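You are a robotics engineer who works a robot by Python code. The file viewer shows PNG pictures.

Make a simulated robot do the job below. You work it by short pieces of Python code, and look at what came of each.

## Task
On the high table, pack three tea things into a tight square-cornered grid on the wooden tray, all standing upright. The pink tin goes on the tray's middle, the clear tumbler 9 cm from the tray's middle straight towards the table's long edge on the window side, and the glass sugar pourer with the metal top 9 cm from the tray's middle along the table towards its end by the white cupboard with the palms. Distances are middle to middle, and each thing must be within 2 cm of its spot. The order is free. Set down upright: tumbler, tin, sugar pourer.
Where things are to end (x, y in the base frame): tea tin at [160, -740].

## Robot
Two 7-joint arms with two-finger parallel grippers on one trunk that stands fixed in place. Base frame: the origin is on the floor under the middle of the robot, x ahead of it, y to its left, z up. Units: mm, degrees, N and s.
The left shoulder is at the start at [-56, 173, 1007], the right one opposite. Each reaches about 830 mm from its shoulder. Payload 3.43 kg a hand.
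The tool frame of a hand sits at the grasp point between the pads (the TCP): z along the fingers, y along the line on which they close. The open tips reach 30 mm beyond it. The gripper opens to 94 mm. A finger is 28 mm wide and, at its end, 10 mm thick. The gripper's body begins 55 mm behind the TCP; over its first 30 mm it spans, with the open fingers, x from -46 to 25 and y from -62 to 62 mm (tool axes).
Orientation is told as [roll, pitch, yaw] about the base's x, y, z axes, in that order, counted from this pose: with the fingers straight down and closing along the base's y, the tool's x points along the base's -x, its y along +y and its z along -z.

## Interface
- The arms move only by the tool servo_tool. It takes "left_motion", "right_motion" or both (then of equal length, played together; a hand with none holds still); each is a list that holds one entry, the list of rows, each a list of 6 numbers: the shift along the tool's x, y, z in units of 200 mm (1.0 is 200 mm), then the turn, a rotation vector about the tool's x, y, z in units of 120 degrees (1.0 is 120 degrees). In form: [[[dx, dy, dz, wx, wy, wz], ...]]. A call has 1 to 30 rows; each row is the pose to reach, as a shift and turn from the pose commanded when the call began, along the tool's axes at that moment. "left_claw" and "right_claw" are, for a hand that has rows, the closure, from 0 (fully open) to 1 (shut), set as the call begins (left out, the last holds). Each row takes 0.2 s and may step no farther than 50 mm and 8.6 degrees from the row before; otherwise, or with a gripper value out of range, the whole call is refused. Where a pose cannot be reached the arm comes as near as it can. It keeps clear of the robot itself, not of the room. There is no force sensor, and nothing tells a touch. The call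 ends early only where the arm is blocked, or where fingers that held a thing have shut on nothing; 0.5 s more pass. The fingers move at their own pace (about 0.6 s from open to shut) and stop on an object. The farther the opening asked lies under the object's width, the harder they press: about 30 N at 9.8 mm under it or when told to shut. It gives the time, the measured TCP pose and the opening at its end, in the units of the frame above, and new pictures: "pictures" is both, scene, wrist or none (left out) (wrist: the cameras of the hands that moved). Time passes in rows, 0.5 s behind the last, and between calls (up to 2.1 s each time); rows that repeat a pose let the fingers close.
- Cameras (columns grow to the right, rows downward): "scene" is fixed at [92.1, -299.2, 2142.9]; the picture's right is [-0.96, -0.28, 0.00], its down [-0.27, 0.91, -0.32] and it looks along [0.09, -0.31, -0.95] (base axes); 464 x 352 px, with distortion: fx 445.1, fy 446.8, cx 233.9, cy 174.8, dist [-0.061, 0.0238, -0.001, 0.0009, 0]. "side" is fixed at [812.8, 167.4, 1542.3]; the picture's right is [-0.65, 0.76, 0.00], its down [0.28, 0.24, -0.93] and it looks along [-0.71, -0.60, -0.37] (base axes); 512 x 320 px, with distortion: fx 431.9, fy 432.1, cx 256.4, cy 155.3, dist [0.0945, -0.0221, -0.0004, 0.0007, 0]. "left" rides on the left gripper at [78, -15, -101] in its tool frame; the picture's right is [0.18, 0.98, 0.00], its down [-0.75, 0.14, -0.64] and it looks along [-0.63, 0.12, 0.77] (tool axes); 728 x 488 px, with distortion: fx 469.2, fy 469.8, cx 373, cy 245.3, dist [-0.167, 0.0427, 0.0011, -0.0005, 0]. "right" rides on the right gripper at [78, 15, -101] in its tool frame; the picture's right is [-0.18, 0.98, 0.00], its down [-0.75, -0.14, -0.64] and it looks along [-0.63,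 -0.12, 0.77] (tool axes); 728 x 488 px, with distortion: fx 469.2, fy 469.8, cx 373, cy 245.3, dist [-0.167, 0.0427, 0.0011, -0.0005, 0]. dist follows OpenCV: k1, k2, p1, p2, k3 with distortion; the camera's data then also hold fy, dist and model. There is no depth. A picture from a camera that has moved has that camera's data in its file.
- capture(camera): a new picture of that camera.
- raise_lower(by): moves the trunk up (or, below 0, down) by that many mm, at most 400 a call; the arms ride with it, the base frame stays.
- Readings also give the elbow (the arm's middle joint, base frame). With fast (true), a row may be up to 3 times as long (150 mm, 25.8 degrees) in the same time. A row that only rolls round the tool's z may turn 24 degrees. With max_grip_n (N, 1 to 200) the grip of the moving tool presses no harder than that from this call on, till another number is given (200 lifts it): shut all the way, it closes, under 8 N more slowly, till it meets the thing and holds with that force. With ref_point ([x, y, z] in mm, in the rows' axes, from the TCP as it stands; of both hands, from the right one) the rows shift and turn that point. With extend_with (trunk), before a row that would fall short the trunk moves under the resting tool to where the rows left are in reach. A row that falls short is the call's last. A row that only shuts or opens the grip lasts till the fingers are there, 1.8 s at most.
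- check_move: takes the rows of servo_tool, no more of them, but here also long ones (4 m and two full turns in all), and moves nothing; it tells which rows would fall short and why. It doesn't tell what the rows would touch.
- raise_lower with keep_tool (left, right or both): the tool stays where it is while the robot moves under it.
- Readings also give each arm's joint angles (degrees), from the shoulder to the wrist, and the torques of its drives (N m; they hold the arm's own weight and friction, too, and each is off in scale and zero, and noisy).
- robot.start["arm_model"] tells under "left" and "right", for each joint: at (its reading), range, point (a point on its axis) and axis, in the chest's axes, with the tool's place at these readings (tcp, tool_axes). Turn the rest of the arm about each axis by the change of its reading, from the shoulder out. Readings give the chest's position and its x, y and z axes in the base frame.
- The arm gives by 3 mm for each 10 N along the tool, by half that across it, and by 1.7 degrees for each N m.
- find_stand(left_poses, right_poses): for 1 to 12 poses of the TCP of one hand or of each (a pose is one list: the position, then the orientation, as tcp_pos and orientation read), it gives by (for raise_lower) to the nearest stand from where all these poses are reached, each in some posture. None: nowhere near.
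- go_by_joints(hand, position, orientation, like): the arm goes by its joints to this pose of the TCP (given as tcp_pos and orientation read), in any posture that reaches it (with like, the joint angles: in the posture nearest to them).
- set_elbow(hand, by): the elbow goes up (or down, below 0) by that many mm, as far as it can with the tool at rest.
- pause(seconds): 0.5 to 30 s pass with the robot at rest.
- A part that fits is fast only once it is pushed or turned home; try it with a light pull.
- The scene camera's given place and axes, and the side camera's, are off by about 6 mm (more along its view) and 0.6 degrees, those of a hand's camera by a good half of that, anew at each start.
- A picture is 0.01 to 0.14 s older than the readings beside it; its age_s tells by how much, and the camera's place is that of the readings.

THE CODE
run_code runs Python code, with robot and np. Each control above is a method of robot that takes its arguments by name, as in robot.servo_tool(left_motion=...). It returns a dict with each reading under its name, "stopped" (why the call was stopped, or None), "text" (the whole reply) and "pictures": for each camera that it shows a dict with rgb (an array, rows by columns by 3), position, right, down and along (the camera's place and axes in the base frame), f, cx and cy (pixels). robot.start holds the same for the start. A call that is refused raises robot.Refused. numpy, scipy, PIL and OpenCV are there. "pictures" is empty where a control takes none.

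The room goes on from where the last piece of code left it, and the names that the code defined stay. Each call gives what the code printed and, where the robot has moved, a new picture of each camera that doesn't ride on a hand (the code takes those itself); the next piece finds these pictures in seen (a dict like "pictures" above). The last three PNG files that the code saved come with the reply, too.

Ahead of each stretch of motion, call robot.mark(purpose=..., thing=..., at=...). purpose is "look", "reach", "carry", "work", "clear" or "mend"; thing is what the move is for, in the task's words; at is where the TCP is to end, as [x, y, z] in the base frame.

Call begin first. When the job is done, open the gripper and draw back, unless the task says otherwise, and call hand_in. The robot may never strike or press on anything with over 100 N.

Request:
begin()

```text
The code runs in /workdir/runs/start0.
time: 0.0
left_tcp_pos: [297.2, -24.6, 1243.2]
left_orientation: [0.0, -0.1, 0.0]
left_gripper_width: 94.0
left_joint angles: [-62.7, 28.5, -24.5, 46.1, -9.9, 114.0, 35.2]
left_joint torques: [-3.62, -10.34, 0.98, -4.82, -0.01, -0.02, 0.03]
left_elbow: [82.6, 120.7, 1294.7]
right_tcp_pos: [244.0, -269.7, 1243.4]
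right_orientation: [0.1, -0.1, -0.1]
right_gripper_width: 93.8
right_joint angles: [21.9, -9.3, 30.5, 72.5, -17.1, 109.3, 0.5]
right_joint torques: [-1.62, -7.53, 2.27, -5.48, 0.08, 0.05, 0.01]
right_elbow: [-25.8, -262.7, 1319.8]
trunk travel left (down, up): [-283.0, 52.0]
chest position: [-84.5, -0.2, 1010.9]
chest axes: [[0.9901, -0.0004, -0.1402], [0.0004, 1.0, 0.0], [0.1402, -0.0001, 0.9901]]
at 0 s; pictures: scene, side
```

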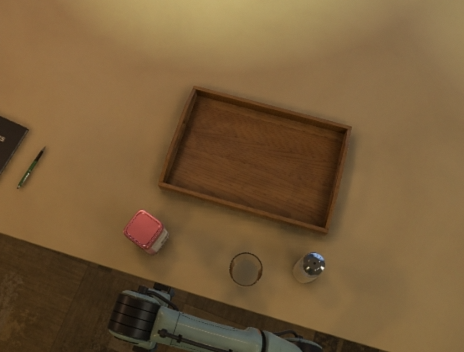

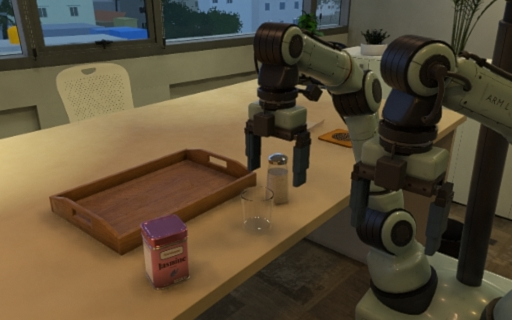

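```python
import cv2, json
from PIL import Image
s=robot.start
for k,v in s.items():
    if k not in('pictures',): print(k, v)
for k,p in s['pictures'].items():
    print(k,{a:b for a,b in p.items() if a!='rgb'})
    im=Image.fromarray(p['rgb']); im.resize((im.width*3,im.height*3),Image.BICUBIC).save(k+'_big.png')
```

```text
stopped None
text time: 0.0
left_tcp_pos: [297.2, -24.6, 1243.2]
left_orientation: [0.0, -0.1, 0.0]
left_gripper_width: 94.0
left_joint angles: [-62.7, 28.5, -24.5, 46.1, -9.9, 114.0, 35.2]
left_joint torques: [-3.62, -10.34, 0.98, -4.82, -0.01, -0.02, 0.03]
left_elbow: [82.6, 120.7, 1294.7]
right_tcp_pos: [244.0, -269.7, 1243.4]
right_orientation: [0.1, -0.1, -0.1]
right_gripper_width: 93.8
right_joint angles: [21.9, -9.3, 30.5, 72.5, -17.1, 109.3, 0.5]
right_joint torques: [-1.62, -7.53, 2.27, -5.48, 0.08, 0.05, 0.01]
right_elbow: [-25.8, -262.7, 1319.8]
trunk travel left (down, up): [-283.0, 52.0]
chest position: [-84.5, -0.2, 1010.9]
chest axes: [[0.9901, -0.0004, -0.1402], [0.0004, 1.0, 0.0], [0.1402, -0.0001, 0.9901]]
time 0.0
left_tcp_pos [297.2, -24.6, 1243.2]
left_orientation [0.0, -0.1, 0.0]
left_gripper_width 94.0
left_joint angles [-62.7, 28.5, -24.5, 46.1, -9.9, 114.0, 35.2]
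left_joint torques [-3.62, -10.34, 0.98, -4.82, -0.01, -0.02, 0.03]
left_elbow [82.6, 120.7, 1294.7]
right_tcp_pos [244.0, -269.7, 1243.4]
right_orientation [0.1, -0.1, -0.1]
right_gripper_width 93.8
right_joint angles [21.9, -9.3, 30.5, 72.5, -17.1, 109.3, 0.5]
right_joint torques [-1.62, -7.53, 2.27, -5.48, 0.08, 0.05, 0.01]
right_elbow [-25.8, -262.7, 1319.8]
trunk travel left (down, up) [-283.0, 52.0]
chest position [-84.5, -0.2, 1010.9]
chest axes [[0.9901, -0.0004, -0.1402], [0.0004, 1.0, 0.0], [0.1402, -0.0001, 0.9901]]
arm_model {'left': {'at': [-62.68, 28.5, -24.51, 46.09, -9.9, 113.99, 35.22], 'range': [[-129.0, 129.0], [-84.0, 118.0], [-147.0, 147.0], [2.0, 147.0], [-164.0, 164.0], [-115.0, 115.0], [-172.0, 172.0]], 'point': [[30.0, 119.2, -148.5], [30.0, 173.4, 0.0], [51.2, 164.1, 93.9], [126.7, 119.6, 304.9], [179.1, 82.7, 383.7], [317.1, -23.9, 486.5], [327.0, -23.9, 417.2]], 'axis': [[0.0, 0.3429, 0.9394], [0.8885, 0.4312, -0.1574], [-0.219, 0.0969, -0.9709], [0.6411, 0.7645, -0.0683], [-0.6819, 0.5264, -0.5079], [0.5709, 0.8171, 0.0803], [-0.1406, 0.0009, 0.9901]], 'slides': [False, False, False, False, False, False, False], 'tcp': [346.0, -24.1, 283.6], 'tool_axes': [[-0.9901, -0.0002, -0.1406], [-0.0001, 1.0, -0.0009], [0.1406, -0.0009, -0.9901]]}, 'right': {'at': [21.93, -9.27, 30.49, 72.48, -17.13, 109.25, 0.52], 'range': [[-129.0, 129.0], [-84.0, 118.0], [-147.0, 147.0], [2.0, 147.0], [-164.0, 164.0], [-115.0, 115.0], [-172.0, 172.0]], 'point': [[30.0, -119.2, -148.5], [30.0, -173.4, 0.0], [15.5, -200.7, 91.7], [16.5, -260.9, 312.0], [85.6, -270.8, 386.0], [265.3, -269.4, 479.0], [275.2, -269.4, 409.7]], 'axis': [[0.0, 0.3429, -0.9394], [0.3734, 0.8714, 0.3181], [-0.1495, -0.2819, 0.9477], [-0.1428, 0.9546, 0.2614], [0.888, 0.0069, 0.4598], [-0.0077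, 1.0, -0.0002], [0.1412, 0.0009, -0.99]], 'slides': [False, False, False, False, False, False, False], 'tcp': [294.2, -269.3, 276.0], 'tool_axes': [[-0.99, 0.0014, -0.1412], [0.0013, 1.0, 0.0011], [0.1412, 0.0009, -0.99]]}}
scene {'position': array([  92.1, -299.2, 2142.9]), 'right': array([-0.9598, -0.2808,  0.    ]), 'down': array([-0.2657,  0.9082, -0.3235]), 'along': array([ 0.0908, -0.3105, -0.9462]), 'f': 445.1, 'cx': 233.9, 'cy': 174.8, 'fy': 446.8, 'dist': array([-0.061 ,  0.0238, -0.001 ,  0.0009,  0.    ]), 'model': 'radial', 'age_s': 0.044}
right {'position': array([ 166.2, -255.5, 1344.2]), 'right': array([0.1854, 0.9827, 0.0013]), 'down': array([ 0.7528, -0.1429,  0.6426]), 'along': array([ 0.6317, -0.1181, -0.7662]), 'f': 469.2, 'cx': 373.0, 'cy': 245.3, 'fy': 469.8, 'dist': array([-0.167 ,  0.0427,  0.0011, -0.0005,  0.    ]), 'model': 'radial', 'age_s': 0.03}
left {'position': array([ 218.6,  -38.8, 1343.9]), 'right': array([-1.841e-01,  9.829e-01, -9.000e-04]), 'down': array([0.7536, 0.1417, 0.6418]), 'along': array([ 0.631 ,  0.1176, -0.7669]), 'f': 469.2, 'cx': 373.0, 'cy': 245.3, 'fy': 469.8, 'dist': array([-0.167 ,  0.0427,  0.0011, -0.0005,  0.    ]), 'model': 'radial', 'age_s': 0.016}
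side {'position': array([ 812.8,  167.4, 1542.3]), 'right': array([-0.6472,  0.7623,  0.    ]), 'down': array([ 0.2814,  0.2389, -0.9294]), 'along': array([-0.7085, -0.6015, -0.3691]), 'f': 431.9, 'cx': 256.4, 'cy': 155.3, 'fy': 432.1, 'dist': array([ 0.0945, -0.0221, -0.0004,  0.0007,  0.    ]), 'model': 'radial', 'age_s': 0.046}
at 0 s; pictures: scene_big.png, side_big.png
```

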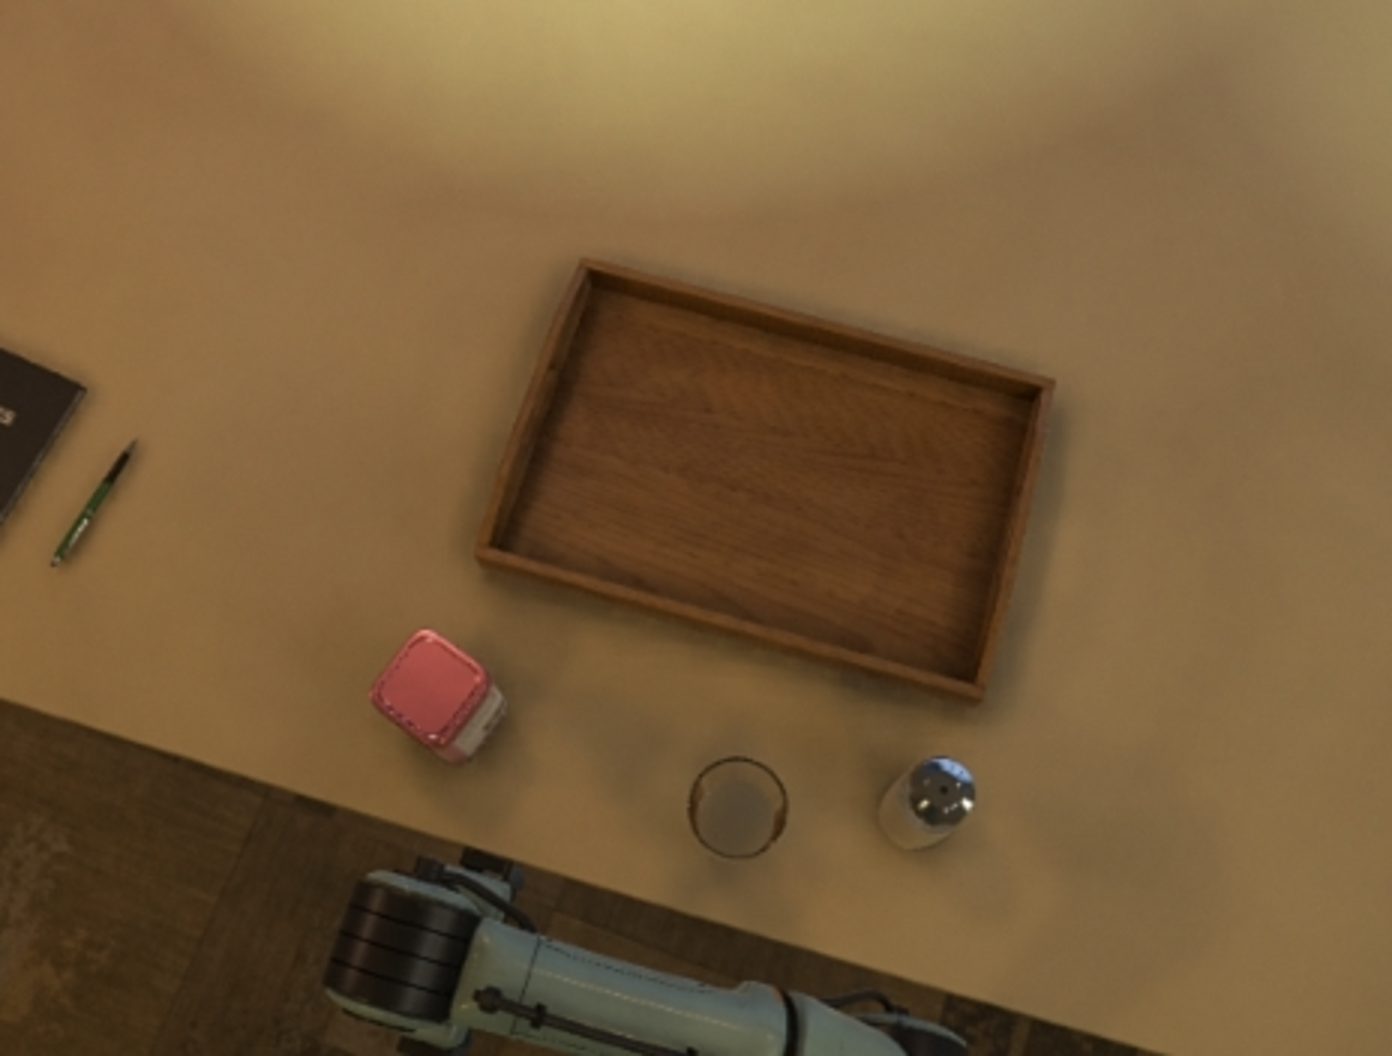

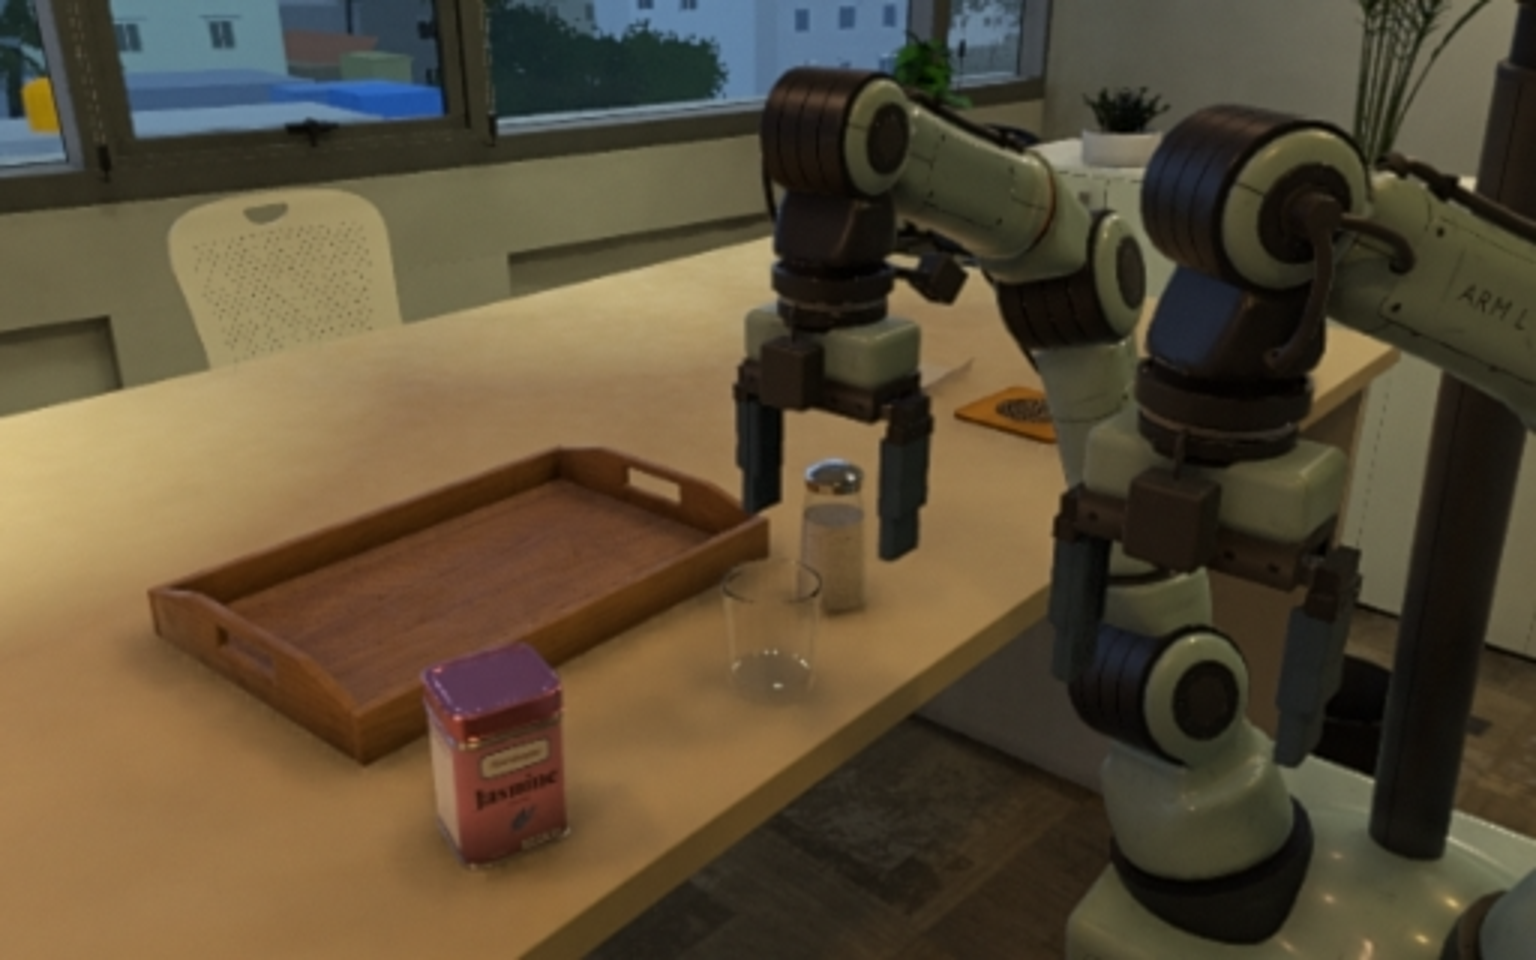

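```python
def K(p): return np.array([[p['f'],0,p['cx']],[0,p['fy'],p['cy']],[0,0,1]])
def Rm(p): return np.stack([p['right'],p['down'],p['along']],1)
def ray(p,u,v):
    n=cv2.undistortPointsIter(np.array([[[u,v]]],float),K(p),np.array(p['dist']),None,None,(3,100,1e-9))[0,0]
    d=Rm(p)@np.array([n[0],n[1],1.]); return np.array(p['position'],float),d/np.linalg.norm(d)
def proj(p,X):
    X=np.atleast_2d(np.array(X,float)); c=(X-p['position'])@np.linalg.inv(Rm(p)).T
    return cv2.projectPoints(c,np.zeros(3),np.zeros(3),K(p),np.array(p['dist']))[0][:,0]
def onz(p,u,v,z):
    o,d=ray(p,u,v); return o+d*(z-o[2])/d[2]
def tri(*rs):
    A=np.zeros((3,3));b=np.zeros(3)
    for o,d in rs:
        M=np.eye(3)-np.outer(d,d);A+=M;b+=M@o
    X=np.linalg.solve(A,b)
    return X.round(1),[round(float(np.linalg.norm(np.cross(X-o,d))),1) for o,d in rs]
P0=robot.start['pictures']; sc=P0['scene']; sd=P0['side']
def b3(u,v): return ((u+.5)/3-.5,(v+.5)/3-.5)
pairs={'tray far +x':((584,259),(150,591)),'tray far -x':((1055,381),(559,447)),'tray near -x':((983,696),(768,520)),'tray near +x':((477,554),(358,713)),
'tin top':((429,686),(492,680)),'tumbler rim':((738,807),(772,581)),'pourer top':((944,790),(833,464))}
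for k,(a,b) in pairs.items(): print(k,tri(ray(sc,*b3(*a)),ray(sd,*b3(*b))))
def crop(p,x0,y0,x1,y1,s,name):
    im=Image.fromarray(p['rgb']).crop((x0,y0,x1,y1)); im=im.resize((im.width*s,im.height*s),Image.BICUBIC); im.save(name); return im
Image.fromarray(np.hstack([P0['left']['rgb'],P0['right']['rgb']])).save('hands.png')
```

```text
tray far +x (array([ 384. , -891.4, 1025.4]), [1.5, 1.5])
tray far -x (array([ -72.2, -892.7, 1025.5]), [1.4, 1.4])
tray near -x (array([ -72.3, -586.6, 1024.5]), [0.2, 0.2])
tray near +x (array([ 383.5, -585.5, 1027.1]), [1.8, 1.8])
tin top (array([ 364.6, -451.7, 1097.2]), [0.4, 0.4])
tumbler rim (array([ 102.4, -433. , 1074.7]), [0.7, 0.7])
pourer top (array([ -44.9, -484.7, 1117.6]), [1.9, 1.9])
at 0 s; pictures: hands.png
```

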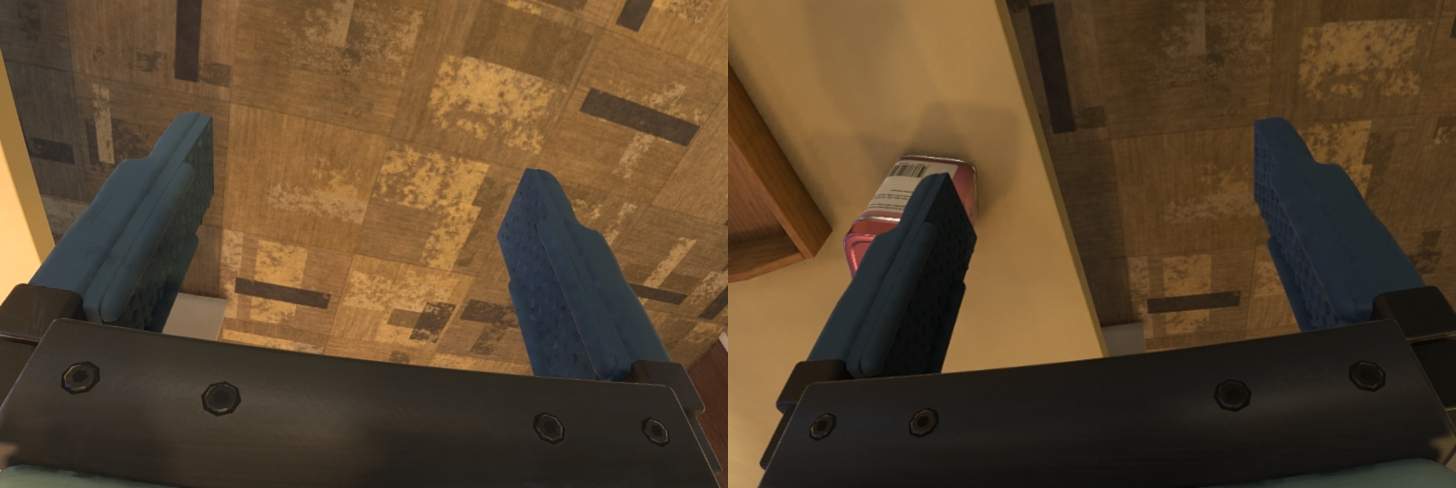

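```python
for uv in [(0,698),(300,796),(700,922),(1130,1052)]:
    print(onz(sc,*b3(*uv),980))
def avgcap(cam,n=8):
    ps=[robot.capture(camera=cam)['pictures'][cam] for i in range(n)]
    p=dict(ps[0]); p['rgb']=np.mean([q['rgb'].astype(float) for q in ps],0).round().astype(np.uint8); return p
sc=avgcap('scene'); sd=avgcap('side'); rw0=avgcap('right',3)
crop(sc,110,195,340,295,7,'a.png'); crop(sd,130,145,300,300,8,'b.png'); crop(rw0,0,100,300,320,4,'c.png')
```

```text
[ 762.87901982 -347.04913507  980.        ]
[ 469.84645756 -345.10865731  980.        ]
[ 107.41502862 -343.29816701  980.        ]
[-261.21930613 -341.66416053  980.        ]
at 0 s; pictures: a.png, b.png, c.png
```

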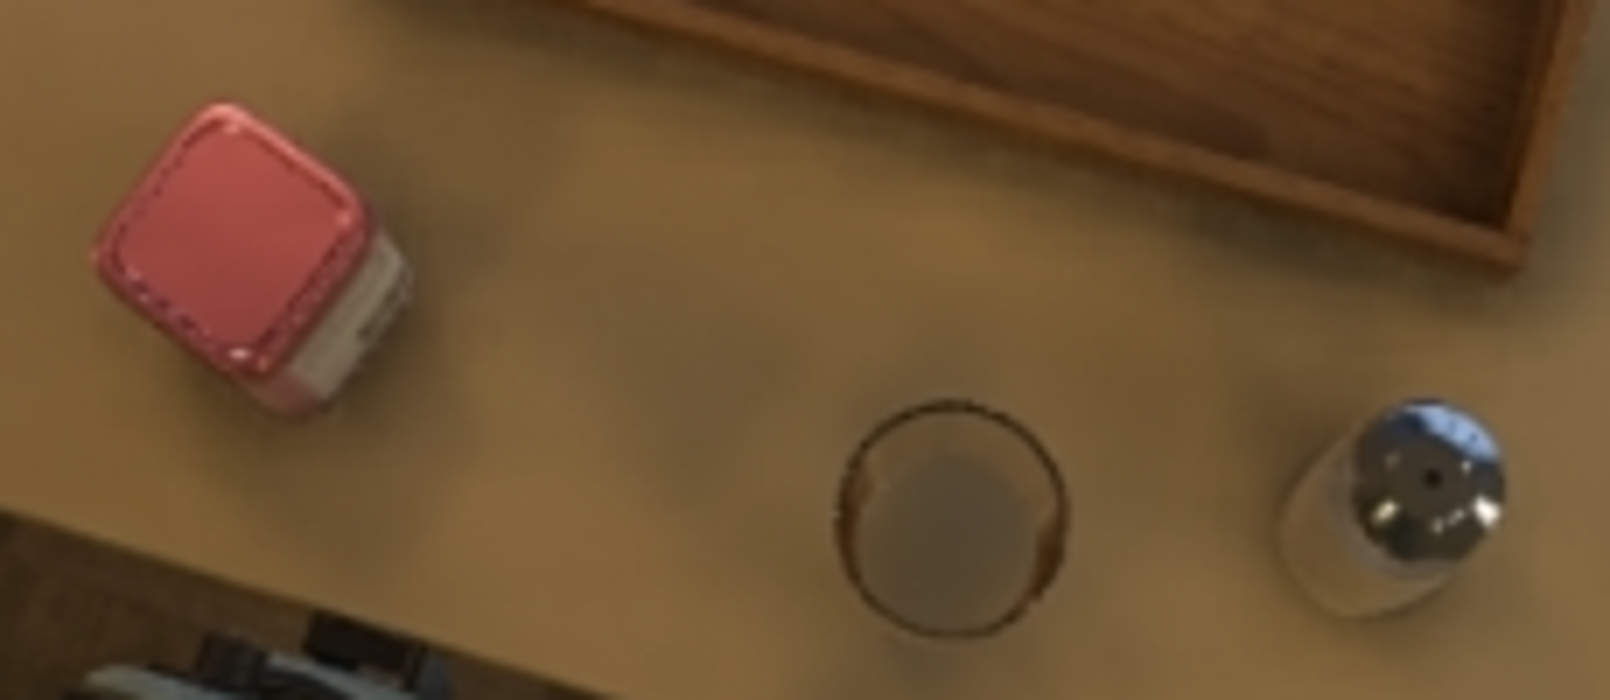

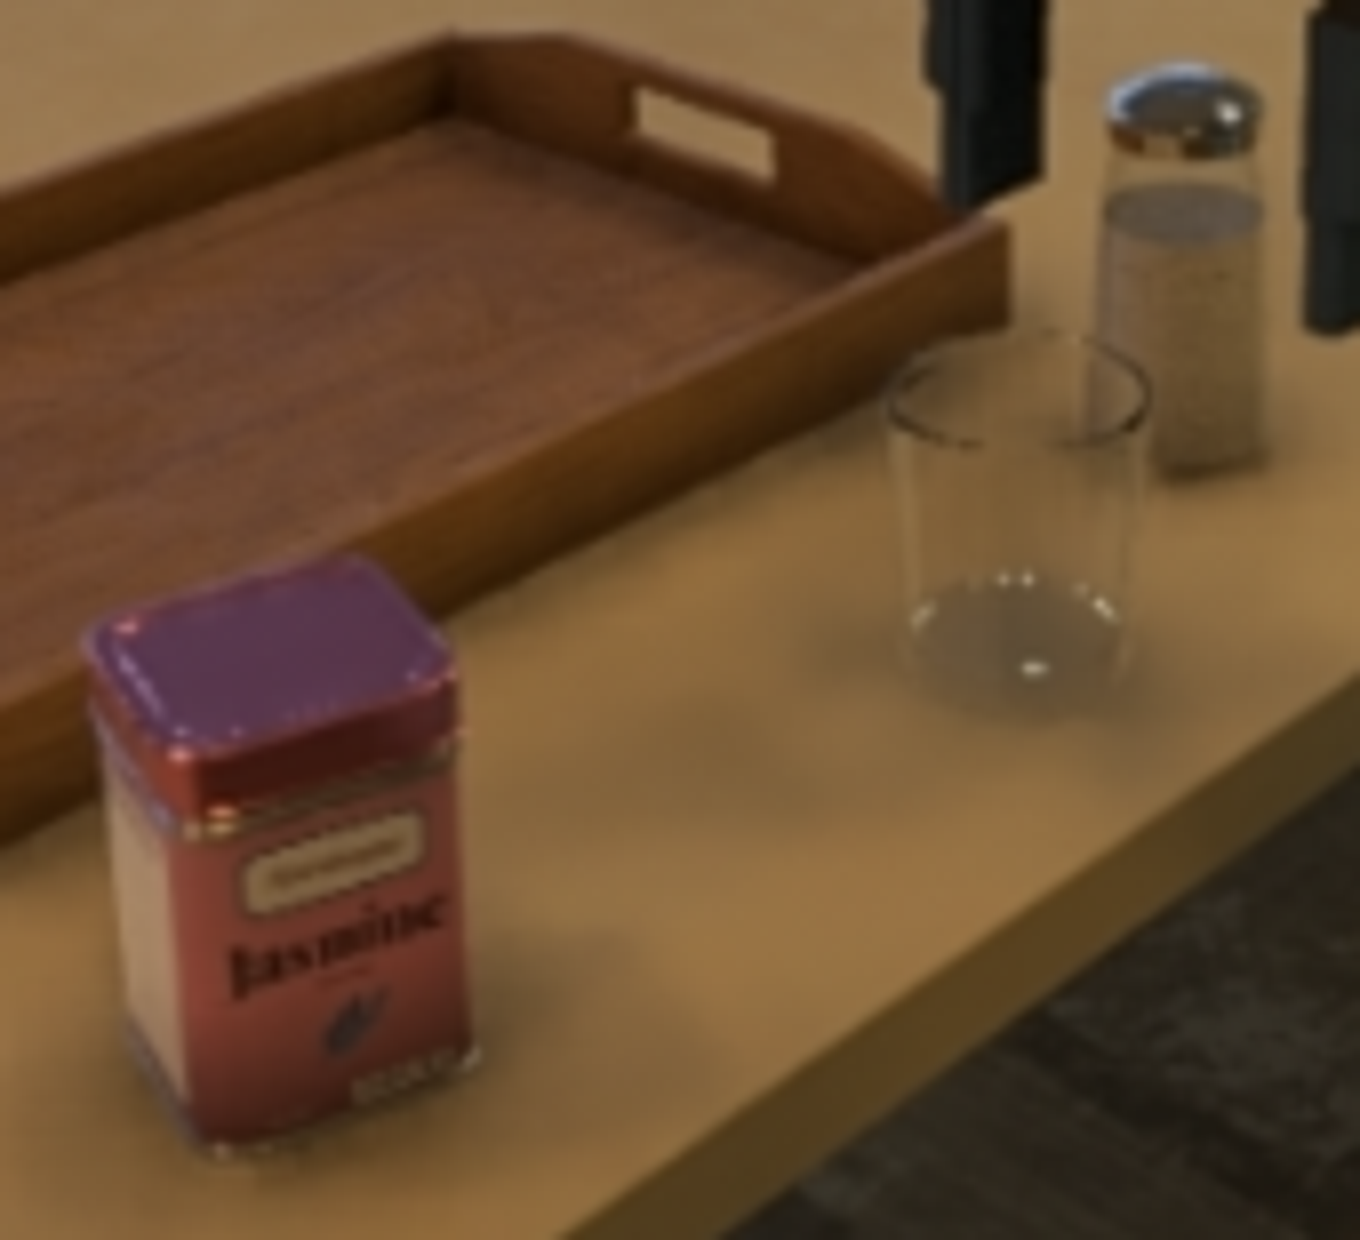

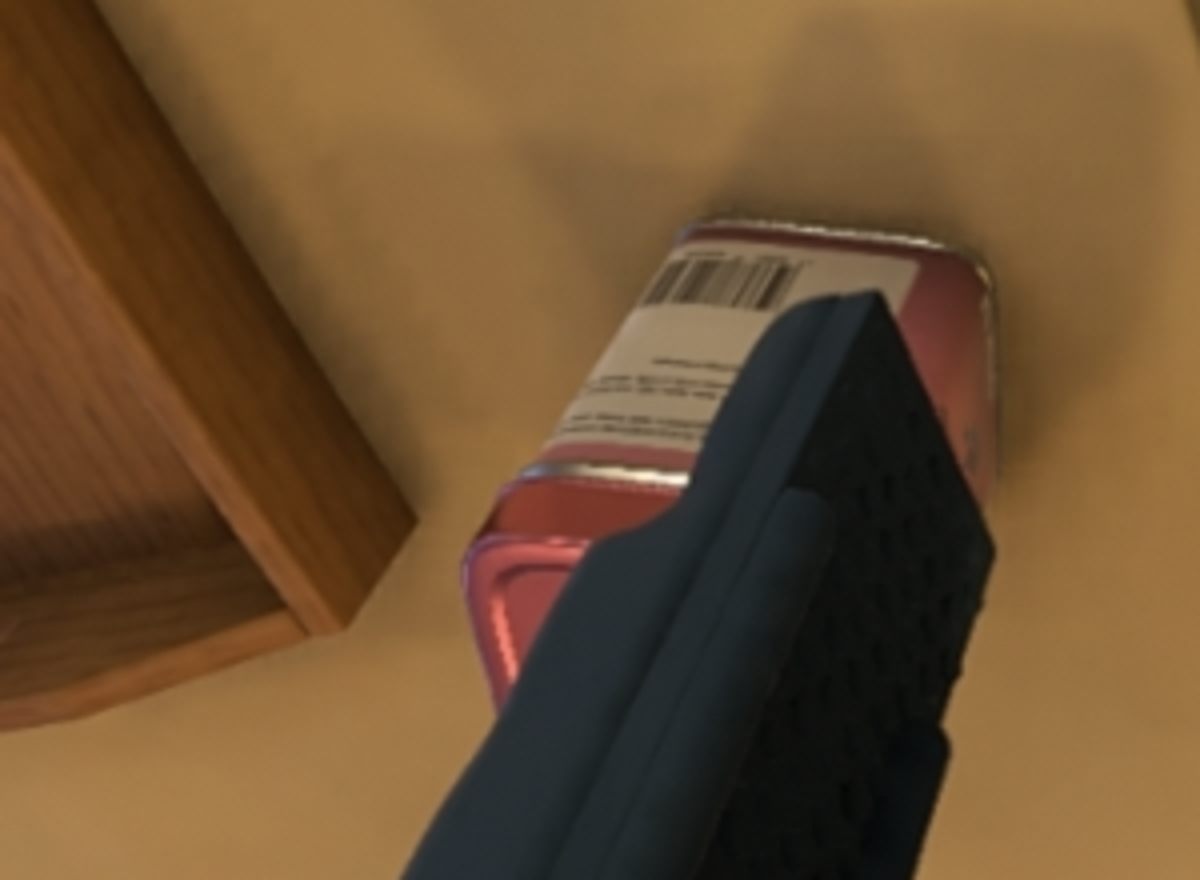

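```python
def cc(x0,y0,s): return lambda u,v:(x0+(u+.5)/s-.5,y0+(v+.5)/s-.5)
A=cc(110,195,7);B=cc(130,145,8);C=cc(0,100,4)
print('corner bottom',tri(ray(rw0,*C(418,520)),ray(sd,*b3(363,765))))
print('corner top',tri(ray(rw0,*C(343,630)),ray(sd,*b3(358,713))),tri(ray(rw0,*C(343,630)),ray(sc,*b3(477,554))))
def zat(p,uv,xy):
    o,d=ray(p,*uv); t=np.dot(np.array(xy)-o[:2],d[:2])/np.dot(d[:2],d[:2]); return (o+t*d).round(1)
print('near+x bottom',zat(sd,b3(363,765),(383.5,-585.5)))
print('near-x bottom',zat(sd,B(1008,322),(-72.3,-586.6)),'top',zat(sd,B(1008,222),(-72.3,-586.6)))
print('far+x bottom',zat(sd,b3(157,638),(384,-891)))
print('floor far -x',zat(sd,B(452,113),(-62,-882)),'top',zat(sd,B(452,38),(-62,-882)))
print('tumbler bottom',zat(sd,B(1018,660),(102.4,-433)),'rim',zat(sd,B(1017,390),(102.4,-433)))
print('tumbler rim',tri(ray(sc,*A(953,519)),ray(sd,*B(1017,390))))
print([onz(sc,*A(*q),1075).round(1) for q in[(835,519),(1071,519),(953,399),(953,639)]])
print('pourer bottom',zat(sd,B(1178,445),(-45,-485)),'top',zat(sd,B(1183,75),(-45,-485)),'cap low',zat(sd,B(1183,125),(-45,-485)))
print([onz(sc,*A(*q),1105).round(1) for q in[(1350,484),(1507,484),(1430,399),(1430,566)]], onz(sc,*A(1432,478),1118))
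def wid(p,a,b,X):
    o,d1=ray(p,*a);o,d2=ray(p,*b); return np.linalg.norm(np.array(X)-o)*np.linalg.norm(d1-d2)
print('tumbler w',wid(sd,B(884,398),B(1152,398),(102,-433,1075)),wid(sd,B(905,660),B(1133,660),(102,-433,985)))
print('pourer w',wid(sd,B(1105,110),B(1263,110),(-45,-485,1105)),wid(sd,B(1098,215),B(1268,215),(-45,-485,1075)),wid(sd,B(1087,430),B(1270,430),(-45,-485,990)))
print('tin',[onz(sc,*A(*q),1097).round(1) for q in[(218,85),(385,213),(250,390),(80,258)]])
print('tin side',[onz(sd,*B(*q),1097).round(1) for q in[(355,545),(70,632),(182,775),(475,672)]])
print('tin bottom',zat(sd,B(215,1158),(385,-412)))
```

```text
corner bottom (array([ 389.6, -577.9,  988. ]), [2.2, 2.2])
corner top (array([ 388.9, -577.3, 1031.4]), [2.2, 2.2]) (array([ 386.9, -582.3, 1025.6]), [5.0, 5.0])
near+x bottom [ 385.8 -586.8  984.1]
near-x bottom [ -72.  -587.   986.1] top [ -72.  -587.  1026.7]
far+x bottom [ 386.8 -892.1  981.3]
floor far -x [ -60.3 -883.4  995.6] top [ -61.8 -882.2 1029.2]
tumbler bottom [ 103.1 -433.8  981.9] rim [ 103.3 -434.1 1074.8]
tumbler rim (array([ 102.5, -433.3, 1074.6]), [1.1, 1.1])
[array([ 140.2, -421.1, 1075. ]), array([  63.4, -443.5, 1075. ]), array([ 112.9, -471.4, 1075. ]), array([  91. , -394.1, 1075. ])]
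pourer bottom [ -44.5 -485.7  980.1] top [ -44.1 -486.2 1118.8] cap low [ -44.3 -485.9 1100.7]
[array([ -21.5, -476.2, 1105. ]), array([ -71.5, -490.6, 1105. ]), array([ -40.5, -510.9, 1105. ]), array([ -53.1, -457.5, 1105. ])] [ -45.40149409 -483.31835535 1118.        ]
tumbler w 80.30398069285381 70.3879827640625
pourer w 52.99118635653113 57.540084342164086 63.54837266589427
tin [array([ 387.1, -500.3, 1097. ]), array([ 316.5, -474.1, 1097. ]), array([ 340.5, -403.7, 1097. ]), array([ 411.8, -429.5, 1097. ])]
tin side [array([ 316.6, -479.6, 1097. ]), array([ 389.8, -499.4, 1097. ]), array([ 411.6, -425.8, 1097. ]), array([ 338.4, -408.1, 1097. ])]
tin bottom [ 410.2 -429.   987.4]
at 0 s; pictures: none, as the robot has not moved
```

```python
from scipy.spatial.transform import Rotation as Rot, Slerp
R0=np.diag([-1.,1,-1])
def Rof(o): return Rot.from_euler('xyz',o,degrees=True).as_matrix()@R0
def oof(R): return Rot.from_matrix(R@R0).as_euler('xyz',degrees=True)
def Rat(az,t): return Rof([0,-t,az])
print(Rat(-90,30).round(2))
am=robot.start['arm_model']['right']
st=dict(robot.start)
def chest(s): return np.array(s['chest position']),np.array(s['chest axes']).T
def fk(q,ch):
    R=np.eye(3);t=np.zeros(3);pts=[];axs=[]
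    for i in range(7):
        p=np.array(am['point'][i]);a=np.array(am['axis'][i]);a=a/np.linalg.norm(a)
        pts.append(R@p+t);axs.append(R@a)
        Ri=Rot.from_rotvec(a*np.radians(q[i]-am['at'][i])).as_matrix()
        t=R@(p-Ri@p)+t;R=R@Ri
    c,Rc=ch
    return c+Rc@(R@np.array(am['tcp'])+t),Rc@R@np.array(am['tool_axes']).T,np.array([c+Rc@p for p in pts]),np.array([Rc@a for a in axs])
lim=np.array(am['range'])
def ik(p,R,q,ch,n=60):
    q=np.array(q,float)
    for i in range(n):
        x,Rx,pts,axs=fk(q,ch)
        e=np.r_[(p-x)/300,Rot.from_matrix(R@Rx.T).as_rotvec()]
        if np.linalg.norm(e)<1e-3:break
        J=np.vstack([np.cross(axs,x-pts).T/300,axs.T])
        dq=J.T@np.linalg.solve(J@J.T+1e-3*np.eye(6),e)
        dq*=min(1,0.2/np.abs(dq).max())
        q=np.clip(q+np.degrees(dq),lim[:,0],lim[:,1])
    return q,np.linalg.norm(e[:3])*300,np.degrees(np.linalg.norm(e[3:]))
x,R,pts,axs=fk(st['right_joint angles'],chest(st));print(x,oof(R),pts.round())
def rows_for(poses,p0,R0_):
    return [[*(R0_.T@(np.array(p)-p0)/200),*(Rot.from_matrix(R0_.T@R).as_rotvec(degrees=True)/120)] for p,R in poses]
p0=np.array(st['right_tcp_pos']);Rr=Rof(st['right_orientation'])
for t in (20,30,40,50):
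    poses=[((102,-433,1150),Rat(-65,t)),((102,-433,1050),Rat(-65,t)),((102,-433,1130),Rat(-65,t)),((158,-830,1110),Rat(-72,t)),((158,-830,1060),Rat(-72,t))]
    r=robot.check_move(right_motion=[[list(map(float,a)) for a in rows_for(poses,p0,Rr)]]); print(t,r['text'])
print(r.keys())
```

```text
[[-0.    1.    0.  ]
 [ 0.87  0.   -0.5 ]
 [-0.5   0.   -0.87]]
[ 245.05888759 -269.33103606 1243.05114304] [ 0.07017168 -0.02744383 -0.03947532] [[ -76. -119.  860.]
 [ -55. -174. 1007.]
 [ -56. -201. 1100.]
 [ -25. -261. 1318.]
 [  54. -271. 1381.]
 [ 245. -270. 1448.]
 [ 245. -269. 1378.]]
20 right hand would fall short: row 4, 5 (row 4: the arm is stretched; short by 74.0 mm and 2.0 degrees; no clear posture reaches the last pose from here; it does with the tool turned by [-29.0, -9.0, 0.0] degrees about the base axes; with extend_with the robot looks for a place from which the rows are in reach)
30 right hand would fall short: row 4, 5 (row 4: the arm is stretched; short by 33.0 mm and 1.0 degrees; the last pose is in reach with the trunk moved by 50.0 mm; with extend_with the robot looks for a place from which the rows are in reach)
40 every row is in reach
50 right hand would fall short: row 2 (row 2: joint 4 at its end (1 is at the shoulder); short by 20.0 mm and 0.0 degrees; another posture of the arm reaches the last pose; with extend_with the robot looks for a place from which the rows are in reach)
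dict_keys(['stopped', 'text', 'right hand would fall short', 'pictures'])
at 0 s; pictures: scene, side
```

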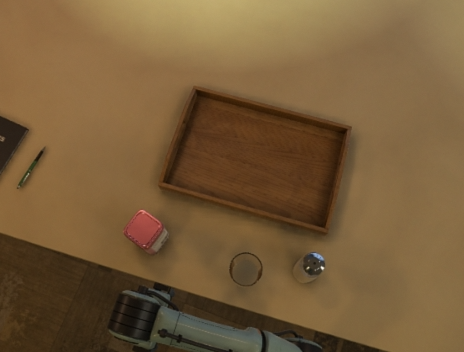

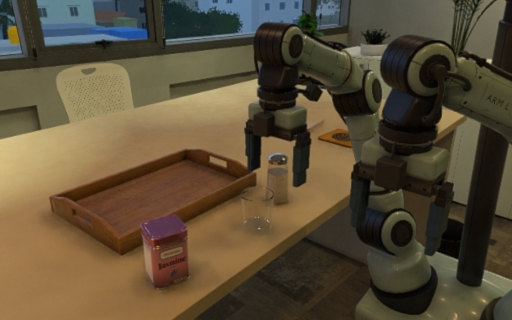

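```python
def interp(poses,step=25,dang=6):
    out=[]
    for (a,Ra),(b,Rb) in zip(poses[:-1],poses[1:]):
        a=np.array(a,float);b=np.array(b,float);rv=Rot.from_matrix(Ra.T@Rb).as_rotvec()
        n=int(max(1,np.ceil(np.linalg.norm(b-a)/step),np.ceil(np.degrees(np.linalg.norm(rv))/dang)))
        out+=[(a+(b-a)*k/n,Ra@Rot.from_rotvec(rv*k/n).as_matrix(),k==n) for k in range(1,n+1)]
    return out
def cyl_d(P,c):
    x,y,r,top=c
    dr=np.hypot(P[:,0]-x,P[:,1]-y)-r; dz=P[:,2]-top
    return (np.hypot(np.maximum(dr,0),np.maximum(dz,0))+np.minimum(np.maximum(dr,dz),0)).min()
def armpts(pts):
    return np.vstack([np.linspace(pts[i],pts[i+1],12) for i in range(1,6)])
def sim(poses,q,ch,obs,verbose=True):
    m={k:1e9 for k in obs}
    for p,R,key in interp(poses):
        q,ep,er=ik(p,R,q,ch); _,_,pts,_=fk(q,ch)
        for k,c in obs.items(): m[k]=min(m[k],round(cyl_d(armpts(pts),c)))
        if key and verbose: print('  ',p.round(),q.round(),round(ep,1),'elbow',pts[3].round(),m); m={k:1e9 for k in obs}
    return q
obs={'pourer':(-45,-485,28,1119),'tin':(364,-452,50,1097)}
for up in (0,50):
  ch=(chest(st)[0]+[0,0,up],chest(st)[1])
  for t in (35,40,45):
    print(up,t)
    sim([(p0,Rr),((102,-433,1150),Rat(-58,t)),((102,-433,1050),Rat(-58,t)),((102,-433,1130),Rat(-58,t)),((158,-830,1100),Rat(-72,t)),((158,-830,1060),Rat(-72,t))],st['right_joint angles'],ch,obs)
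```

```text
0 35
   [ 102. -433. 1150.] [ 39. -48.   0. 122. -22.  53.  21.] 0.0 elbow [-181. -131. 1302.] {'pourer': 193, 'tin': 307}
   [ 102. -433. 1050.] [ 43. -45.  -2. 140. -27.  32.  26.] 0.0 elbow [-164. -133. 1309.] {'pourer': 137, 'tin': 272}
   [ 102. -433. 1130.] [ 39. -48.  -1. 126. -23.  49.  22.] 0.0 elbow [-181. -131. 1302.] {'pourer': 144, 'tin': 278}
   [ 158. -830. 1100.] [ 62.  37. -48.  19.  44.  72.  -7.] 6.2 elbow [  44. -446. 1152.] {'pourer': 76, 'tin': 264}
   [ 158. -830. 1060.] [ 55.  35. -49.  34.  42.  62. -12.] 0.1 elbow [  65. -431. 1164.] {'pourer': 85, 'tin': 249}
0 40
   [ 102. -433. 1150.] [ 40. -50.   1. 126. -24.  47.  23.] 0.0 elbow [-189. -119. 1297.] {'pourer': 189, 'tin': 310}
   [ 102. -433. 1050.] [ 45. -47.  -1. 143. -29.  26.  28.] 0.0 elbow [-164. -118. 1307.] {'pourer': 138, 'tin': 277}
   [ 102. -433. 1130.] [ 40. -50.   0. 130. -25.  44.  24.] 0.0 elbow [-188. -118. 1297.] {'pourer': 144, 'tin': 282}
   [ 158. -830. 1100.] [ 54.  31. -45.  36.  38.  59. -12.] 0.0 elbow [  60. -420. 1184.] {'pourer': 113, 'tin': 263}
   [ 158. -830. 1060.] [ 50.  29. -45.  47.  37.  50. -15.] 0.0 elbow [  69. -410. 1191.] {'pourer': 122, 'tin': 255}
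0 45
   [ 102. -433. 1150.] [ 41. -53.   1. 130. -26.  41.  25.] 0.0 elbow [-194. -106. 1292.] {'pourer': 186, 'tin': 312}
   [ 102. -433. 1050.] [ 48. -49.  -0. 147. -32.  19.  30.] 0.0 elbow [-160. -102. 1305.] {'pourer': 139, 'tin': 282}
   [ 102. -433. 1130.] [ 41. -53.   1. 133. -28.  38.  26.] 0.0 elbow [-193. -105. 1292.] {'pourer': 144, 'tin': 286}
   [ 158. -830. 1100.] [ 47.  26. -49.  48.  39.  48. -17.] 0.1 elbow [  67. -398. 1206.] {'pourer': 135, 'tin': 264}
   [ 158. -830. 1060.] [ 45.  26. -47.  56.  40.  40. -20.] 0.0 elbow [  72. -395. 1206.] {'pourer': 142, 'tin': 256}
50 35
   [ 102. -433. 1150.] [ 42. -47.  -1. 131. -22.  43.  21.] 0.0 elbow [-172. -124. 1355.] {'pourer': 193, 'tin': 307}
   [ 102. -433. 1050.] [ 49. -40.  -1. 147. -28.  19.  26.] 0.0 elbow [-131. -139. 1370.] {'pourer': 137, 'tin': 272}
   [ 102. -433. 1130.] [ 43. -46.  -1. 135. -23.  39.  22.] 0.0 elbow [-169. -126. 1357.] {'pourer': 144, 'tin': 278}
   [ 158. -830. 1100.] [ 56.  33. -40.  37.  34.  59. -11.] 0.0 elbow [  62. -428. 1220.] {'pourer': 130, 'tin': 268}
   [ 158. -830. 1060.] [ 53.  33. -40.  47.  34.  51. -14.] 0.0 elbow [  70. -423. 1223.] {'pourer': 135, 'tin': 268}
50 40
   [ 102. -433. 1150.] [ 43. -50.  -0. 135. -24.  37.  23.] 0.0 elbow [-177. -111. 1351.] {'pourer': 189, 'tin': 310}
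   [ 102. -433. 1050.] [ 53. -42.   1. 147. -30.  12.  28.] 30.3 elbow [-125. -122. 1369.] {'pourer': 139, 'tin': 274}
   [ 102. -433. 1130.] [ 44. -49.  -1. 138. -26.  33.  24.] 0.0 elbow [-173. -112. 1353.] {'pourer': 145, 'tin': 282}
   [ 158. -830. 1100.] [ 49.  29. -44.  49.  37.  48. -16.] 0.1 elbow [  70. -409. 1242.] {'pourer': 142, 'tin': 266}
   [ 158. -830. 1060.] [ 49.  30. -43.  56.  38.  41. -19.] 0.0 elbow [  75. -409. 1239.] {'pourer': 155, 'tin': 270}
50 45
   [ 102. -433. 1150.] [ 45. -52.   0. 139. -26.  30.  25.] 0.0 elbow [-179.  -96. 1346.] {'pourer': 186, 'tin': 312}
   [ 102. -433. 1050.] [ 58. -44.   3. 147. -31.   4.  30.] 62.8 elbow [-115. -103. 1367.] {'pourer': 145, 'tin': 278}
   [ 102. -433. 1130.] [ 46. -51.   0. 142. -28.  26.  27.] 0.0 elbow [-173.  -98. 1349.] {'pourer': 149, 'tin': 285}
   [ 158. -830. 1100.] [ 44.  27. -48.  58.  42.  39. -22.] 0.0 elbow [  75. -395. 1255.] {'pourer': 135, 'tin': 264}
   [ 158. -830. 1060.] [ 45.  28. -45.  63.  44.  33. -26.] 0.0 elbow [  78. -398. 1250.] {'pourer': 167, 'tin': 269}
at 0 s; pictures: none, as the robot has not moved
```

```python
cmd=np.array([244.0,-269.7,1243.4,0,0]); last=dict(robot.start)
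def plan(wps,v=40,w=7.5,blend=40,ramp=3,start=None):
    W=[np.array(cmd if start is None else start,float)]+[np.array(a,float) for a in wps]
    D=[W[0]]
    for i in range(1,len(W)):
        if i<len(W)-1:
            l0=np.linalg.norm((W[i]-W[i-1])[:3]);l1=np.linalg.norm((W[i+1]-W[i])[:3])
            a=W[i]+(W[i-1]-W[i])*min(.5,blend/l0);b=W[i]+(W[i+1]-W[i])*min(.5,blend/l1)
            D+=list(np.linspace(D[-1],a,40)[1:]); D+=[(1-u)**2*a+2*u*(1-u)*W[i]+u*u*b for u in np.linspace(0,1,30)[1:]]
        else: D+=list(np.linspace(D[-1],W[i],40)[1:])
    D=np.array(D);d=np.diff(D,axis=0)
    S=np.r_[0,np.cumsum(np.maximum(np.linalg.norm(d[:,:3],axis=1)/v,np.linalg.norm(d[:,3:],axis=1)/w)+1e-9)]
    n=1
    while True:
        k=np.arange(n); sp=np.minimum(1,np.minimum(k+1,n-k)/(ramp+.5))
        if sp.sum()>=S[-1]:break
        n+=1
    s=np.cumsum(sp)/sp.sum()*S[-1]
    return np.array([np.interp(s,S,D[:,j]) for j in range(5)]).T
def torows(path):
    return [[list(map(float,a)) for a in rows_for([(p[:3],Rat(p[3],p[4])) for p in path],cmd[:3],Rat(cmd[3],cmd[4]))]]
def show(r):
    print('t',r['time'],'stopped',r['stopped'],'| tcp',r['right_tcp_pos'],r['right_orientation'],'w',r['right_gripper_width'],'\n q',r['right_joint angles'],'elbow',r['right_elbow'],'\n tq',r['right_joint torques'],'chest',r['chest position'],'cmd',cmd.round(1))
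def run(path,claw=None,check=True,**kw):
    global cmd,last
    rows=torows(path)
    if check:
        c=robot.check_move(right_motion=rows)
        if 'every row is in reach' not in c['text']: print('NOT RUN',c['text']); return None
    if claw is not None: kw['right_claw']=claw
    r=robot.servo_tool(right_motion=rows,**kw); cmd=np.array(path[-1],float); last=r; show(r)
    if r['stopped']: print(r['text'])
    return r
def back(g,d):
    g=np.array(g,float); g[:3]-=Rat(g[3],g[4])[:,2]*d; return g
G=[104,-431,1055,-68,40]
pre=back(G,90); print(pre)
path=plan([back(G,135)+[15,0,0,4,-3],pre]); print(len(path))
robot.mark(purpose='reach',thing='clear tumbler',at=G[:3])
r=run(path,claw=0)
if r:
    w1=avgcap('right',4); crop(w1,0,0,728,488,2,'a.png')
```

```text
[  82.32867709 -377.36159357 1123.94399988  -68.           40.        ]
14
t 3.3 stopped None | tcp [82.9, -376.0, 1123.0] [0.1, -39.7, -68.2] w 93.8 
 q [45.7, -59.3, 10.9, 136.0, -24.1, 49.8, 37.8] elbow [-197.6, -61.0, 1277.7] 
 tq [0.78, 1.76, 0.23, -7.12, -0.32, -0.61, 0.03] chest [-84.5, -0.2, 1010.9] cmd [  82.3 -377.4 1123.9  -68.    40. ]
at 3 s; pictures: scene, side, a.png
```

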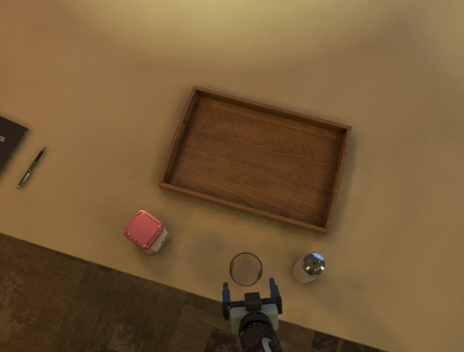

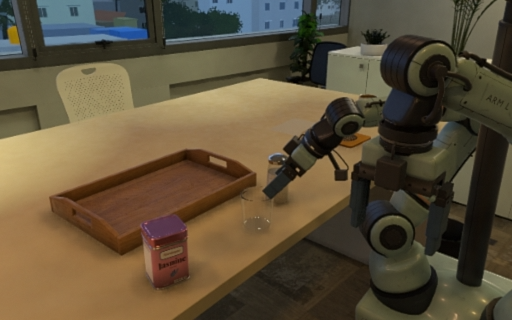

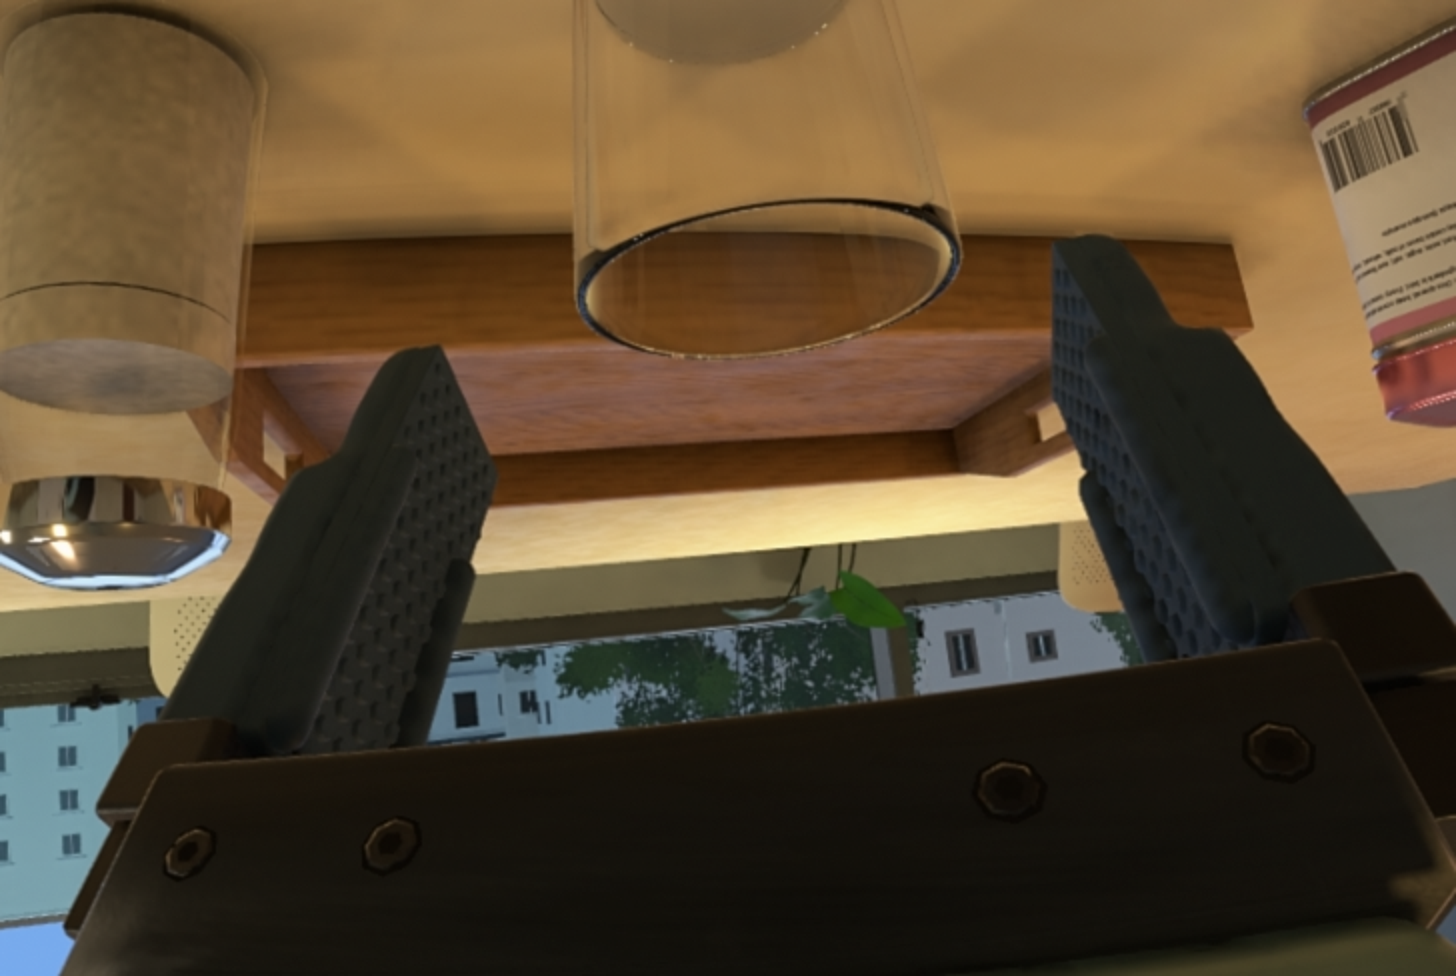

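```python
from scipy.optimize import least_squares
D2=cc(0,0,2)
r1=last
def toolpts(r,L):
    return np.array(r['right_tcp_pos'])+np.array(L,float)@Rof(r['right_orientation']).T
tips=[(14,-47,30),(-14,-47,30),(14,47,30),(-14,47,30)]
print((proj(w1,toolpts(r1,tips))+.5)*2-.5)
rim=[(577,300),(600,262),(660,228),(740,205),(830,197),(900,203),(945,222),(962,255),(940,295),(880,332),(800,353),(720,360),(650,355),(600,335)]
def fitc(p,uv,x0,r=None):
    def f(x):
        rr=r if r else x[3]
        return [np.linalg.norm(onz(p,*q,x[2])[:2]-x[:2])-rr for q in uv]
    s=least_squares(f,x0);return s.x.round(1),s.fun.round(1)
for rr in (39,40,41): print(rr,fitc(w1,[D2(*q) for q in rim],[102,-433,1075],rr))
sc1=avgcap('scene');sd1=avgcap('side')
from PIL import ImageDraw
def over(p,box,s,name,pts):
    im=crop(p,*box,s,name);d=ImageDraw.Draw(im)
    for u,v in proj(p,pts):
        u=(u-box[0]+.5)*s-.5;v=(v-box[1]+.5)*s-.5;d.ellipse([u-2,v-2,u+2,v+2],fill=(0,255,0))
    im.save(name)
over(sc1,(205,240,335,330),10,'a.png',toolpts(r1,tips));over(sd1,(230,135,330,240),10,'b.png',toolpts(r1,tips))
```

```text
[[ 450.13505651  319.06333414]
 [ 507.95901912  454.63094637]
 [1046.81570211  217.76596345]
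 [1046.31885007  372.36866372]]
39 (array([ 104.1, -424.1, 1078.2]), array([-0.2,  0.1,  0.1,  0.2,  0.1,  0.6,  0.2, -0.9, -1. ,  0.8,  0.6,
       -0. ,  0.1, -0.8]))
40 (array([ 105.6, -428.4, 1076.4]), array([-0.2,  0.1,  0.1,  0.2,  0.1,  0.6,  0.2, -0.9, -1. ,  0.9,  0.6,
       -0. ,  0.1, -0.8]))
41 (array([ 107. , -432.7, 1074.5]), array([-0.2,  0.1,  0.1,  0.2,  0.1,  0.6,  0.2, -1. , -1.1,  0.9,  0.6,
       -0. ,  0.1, -0.8]))
at 3 s; pictures: a.png, b.png
```

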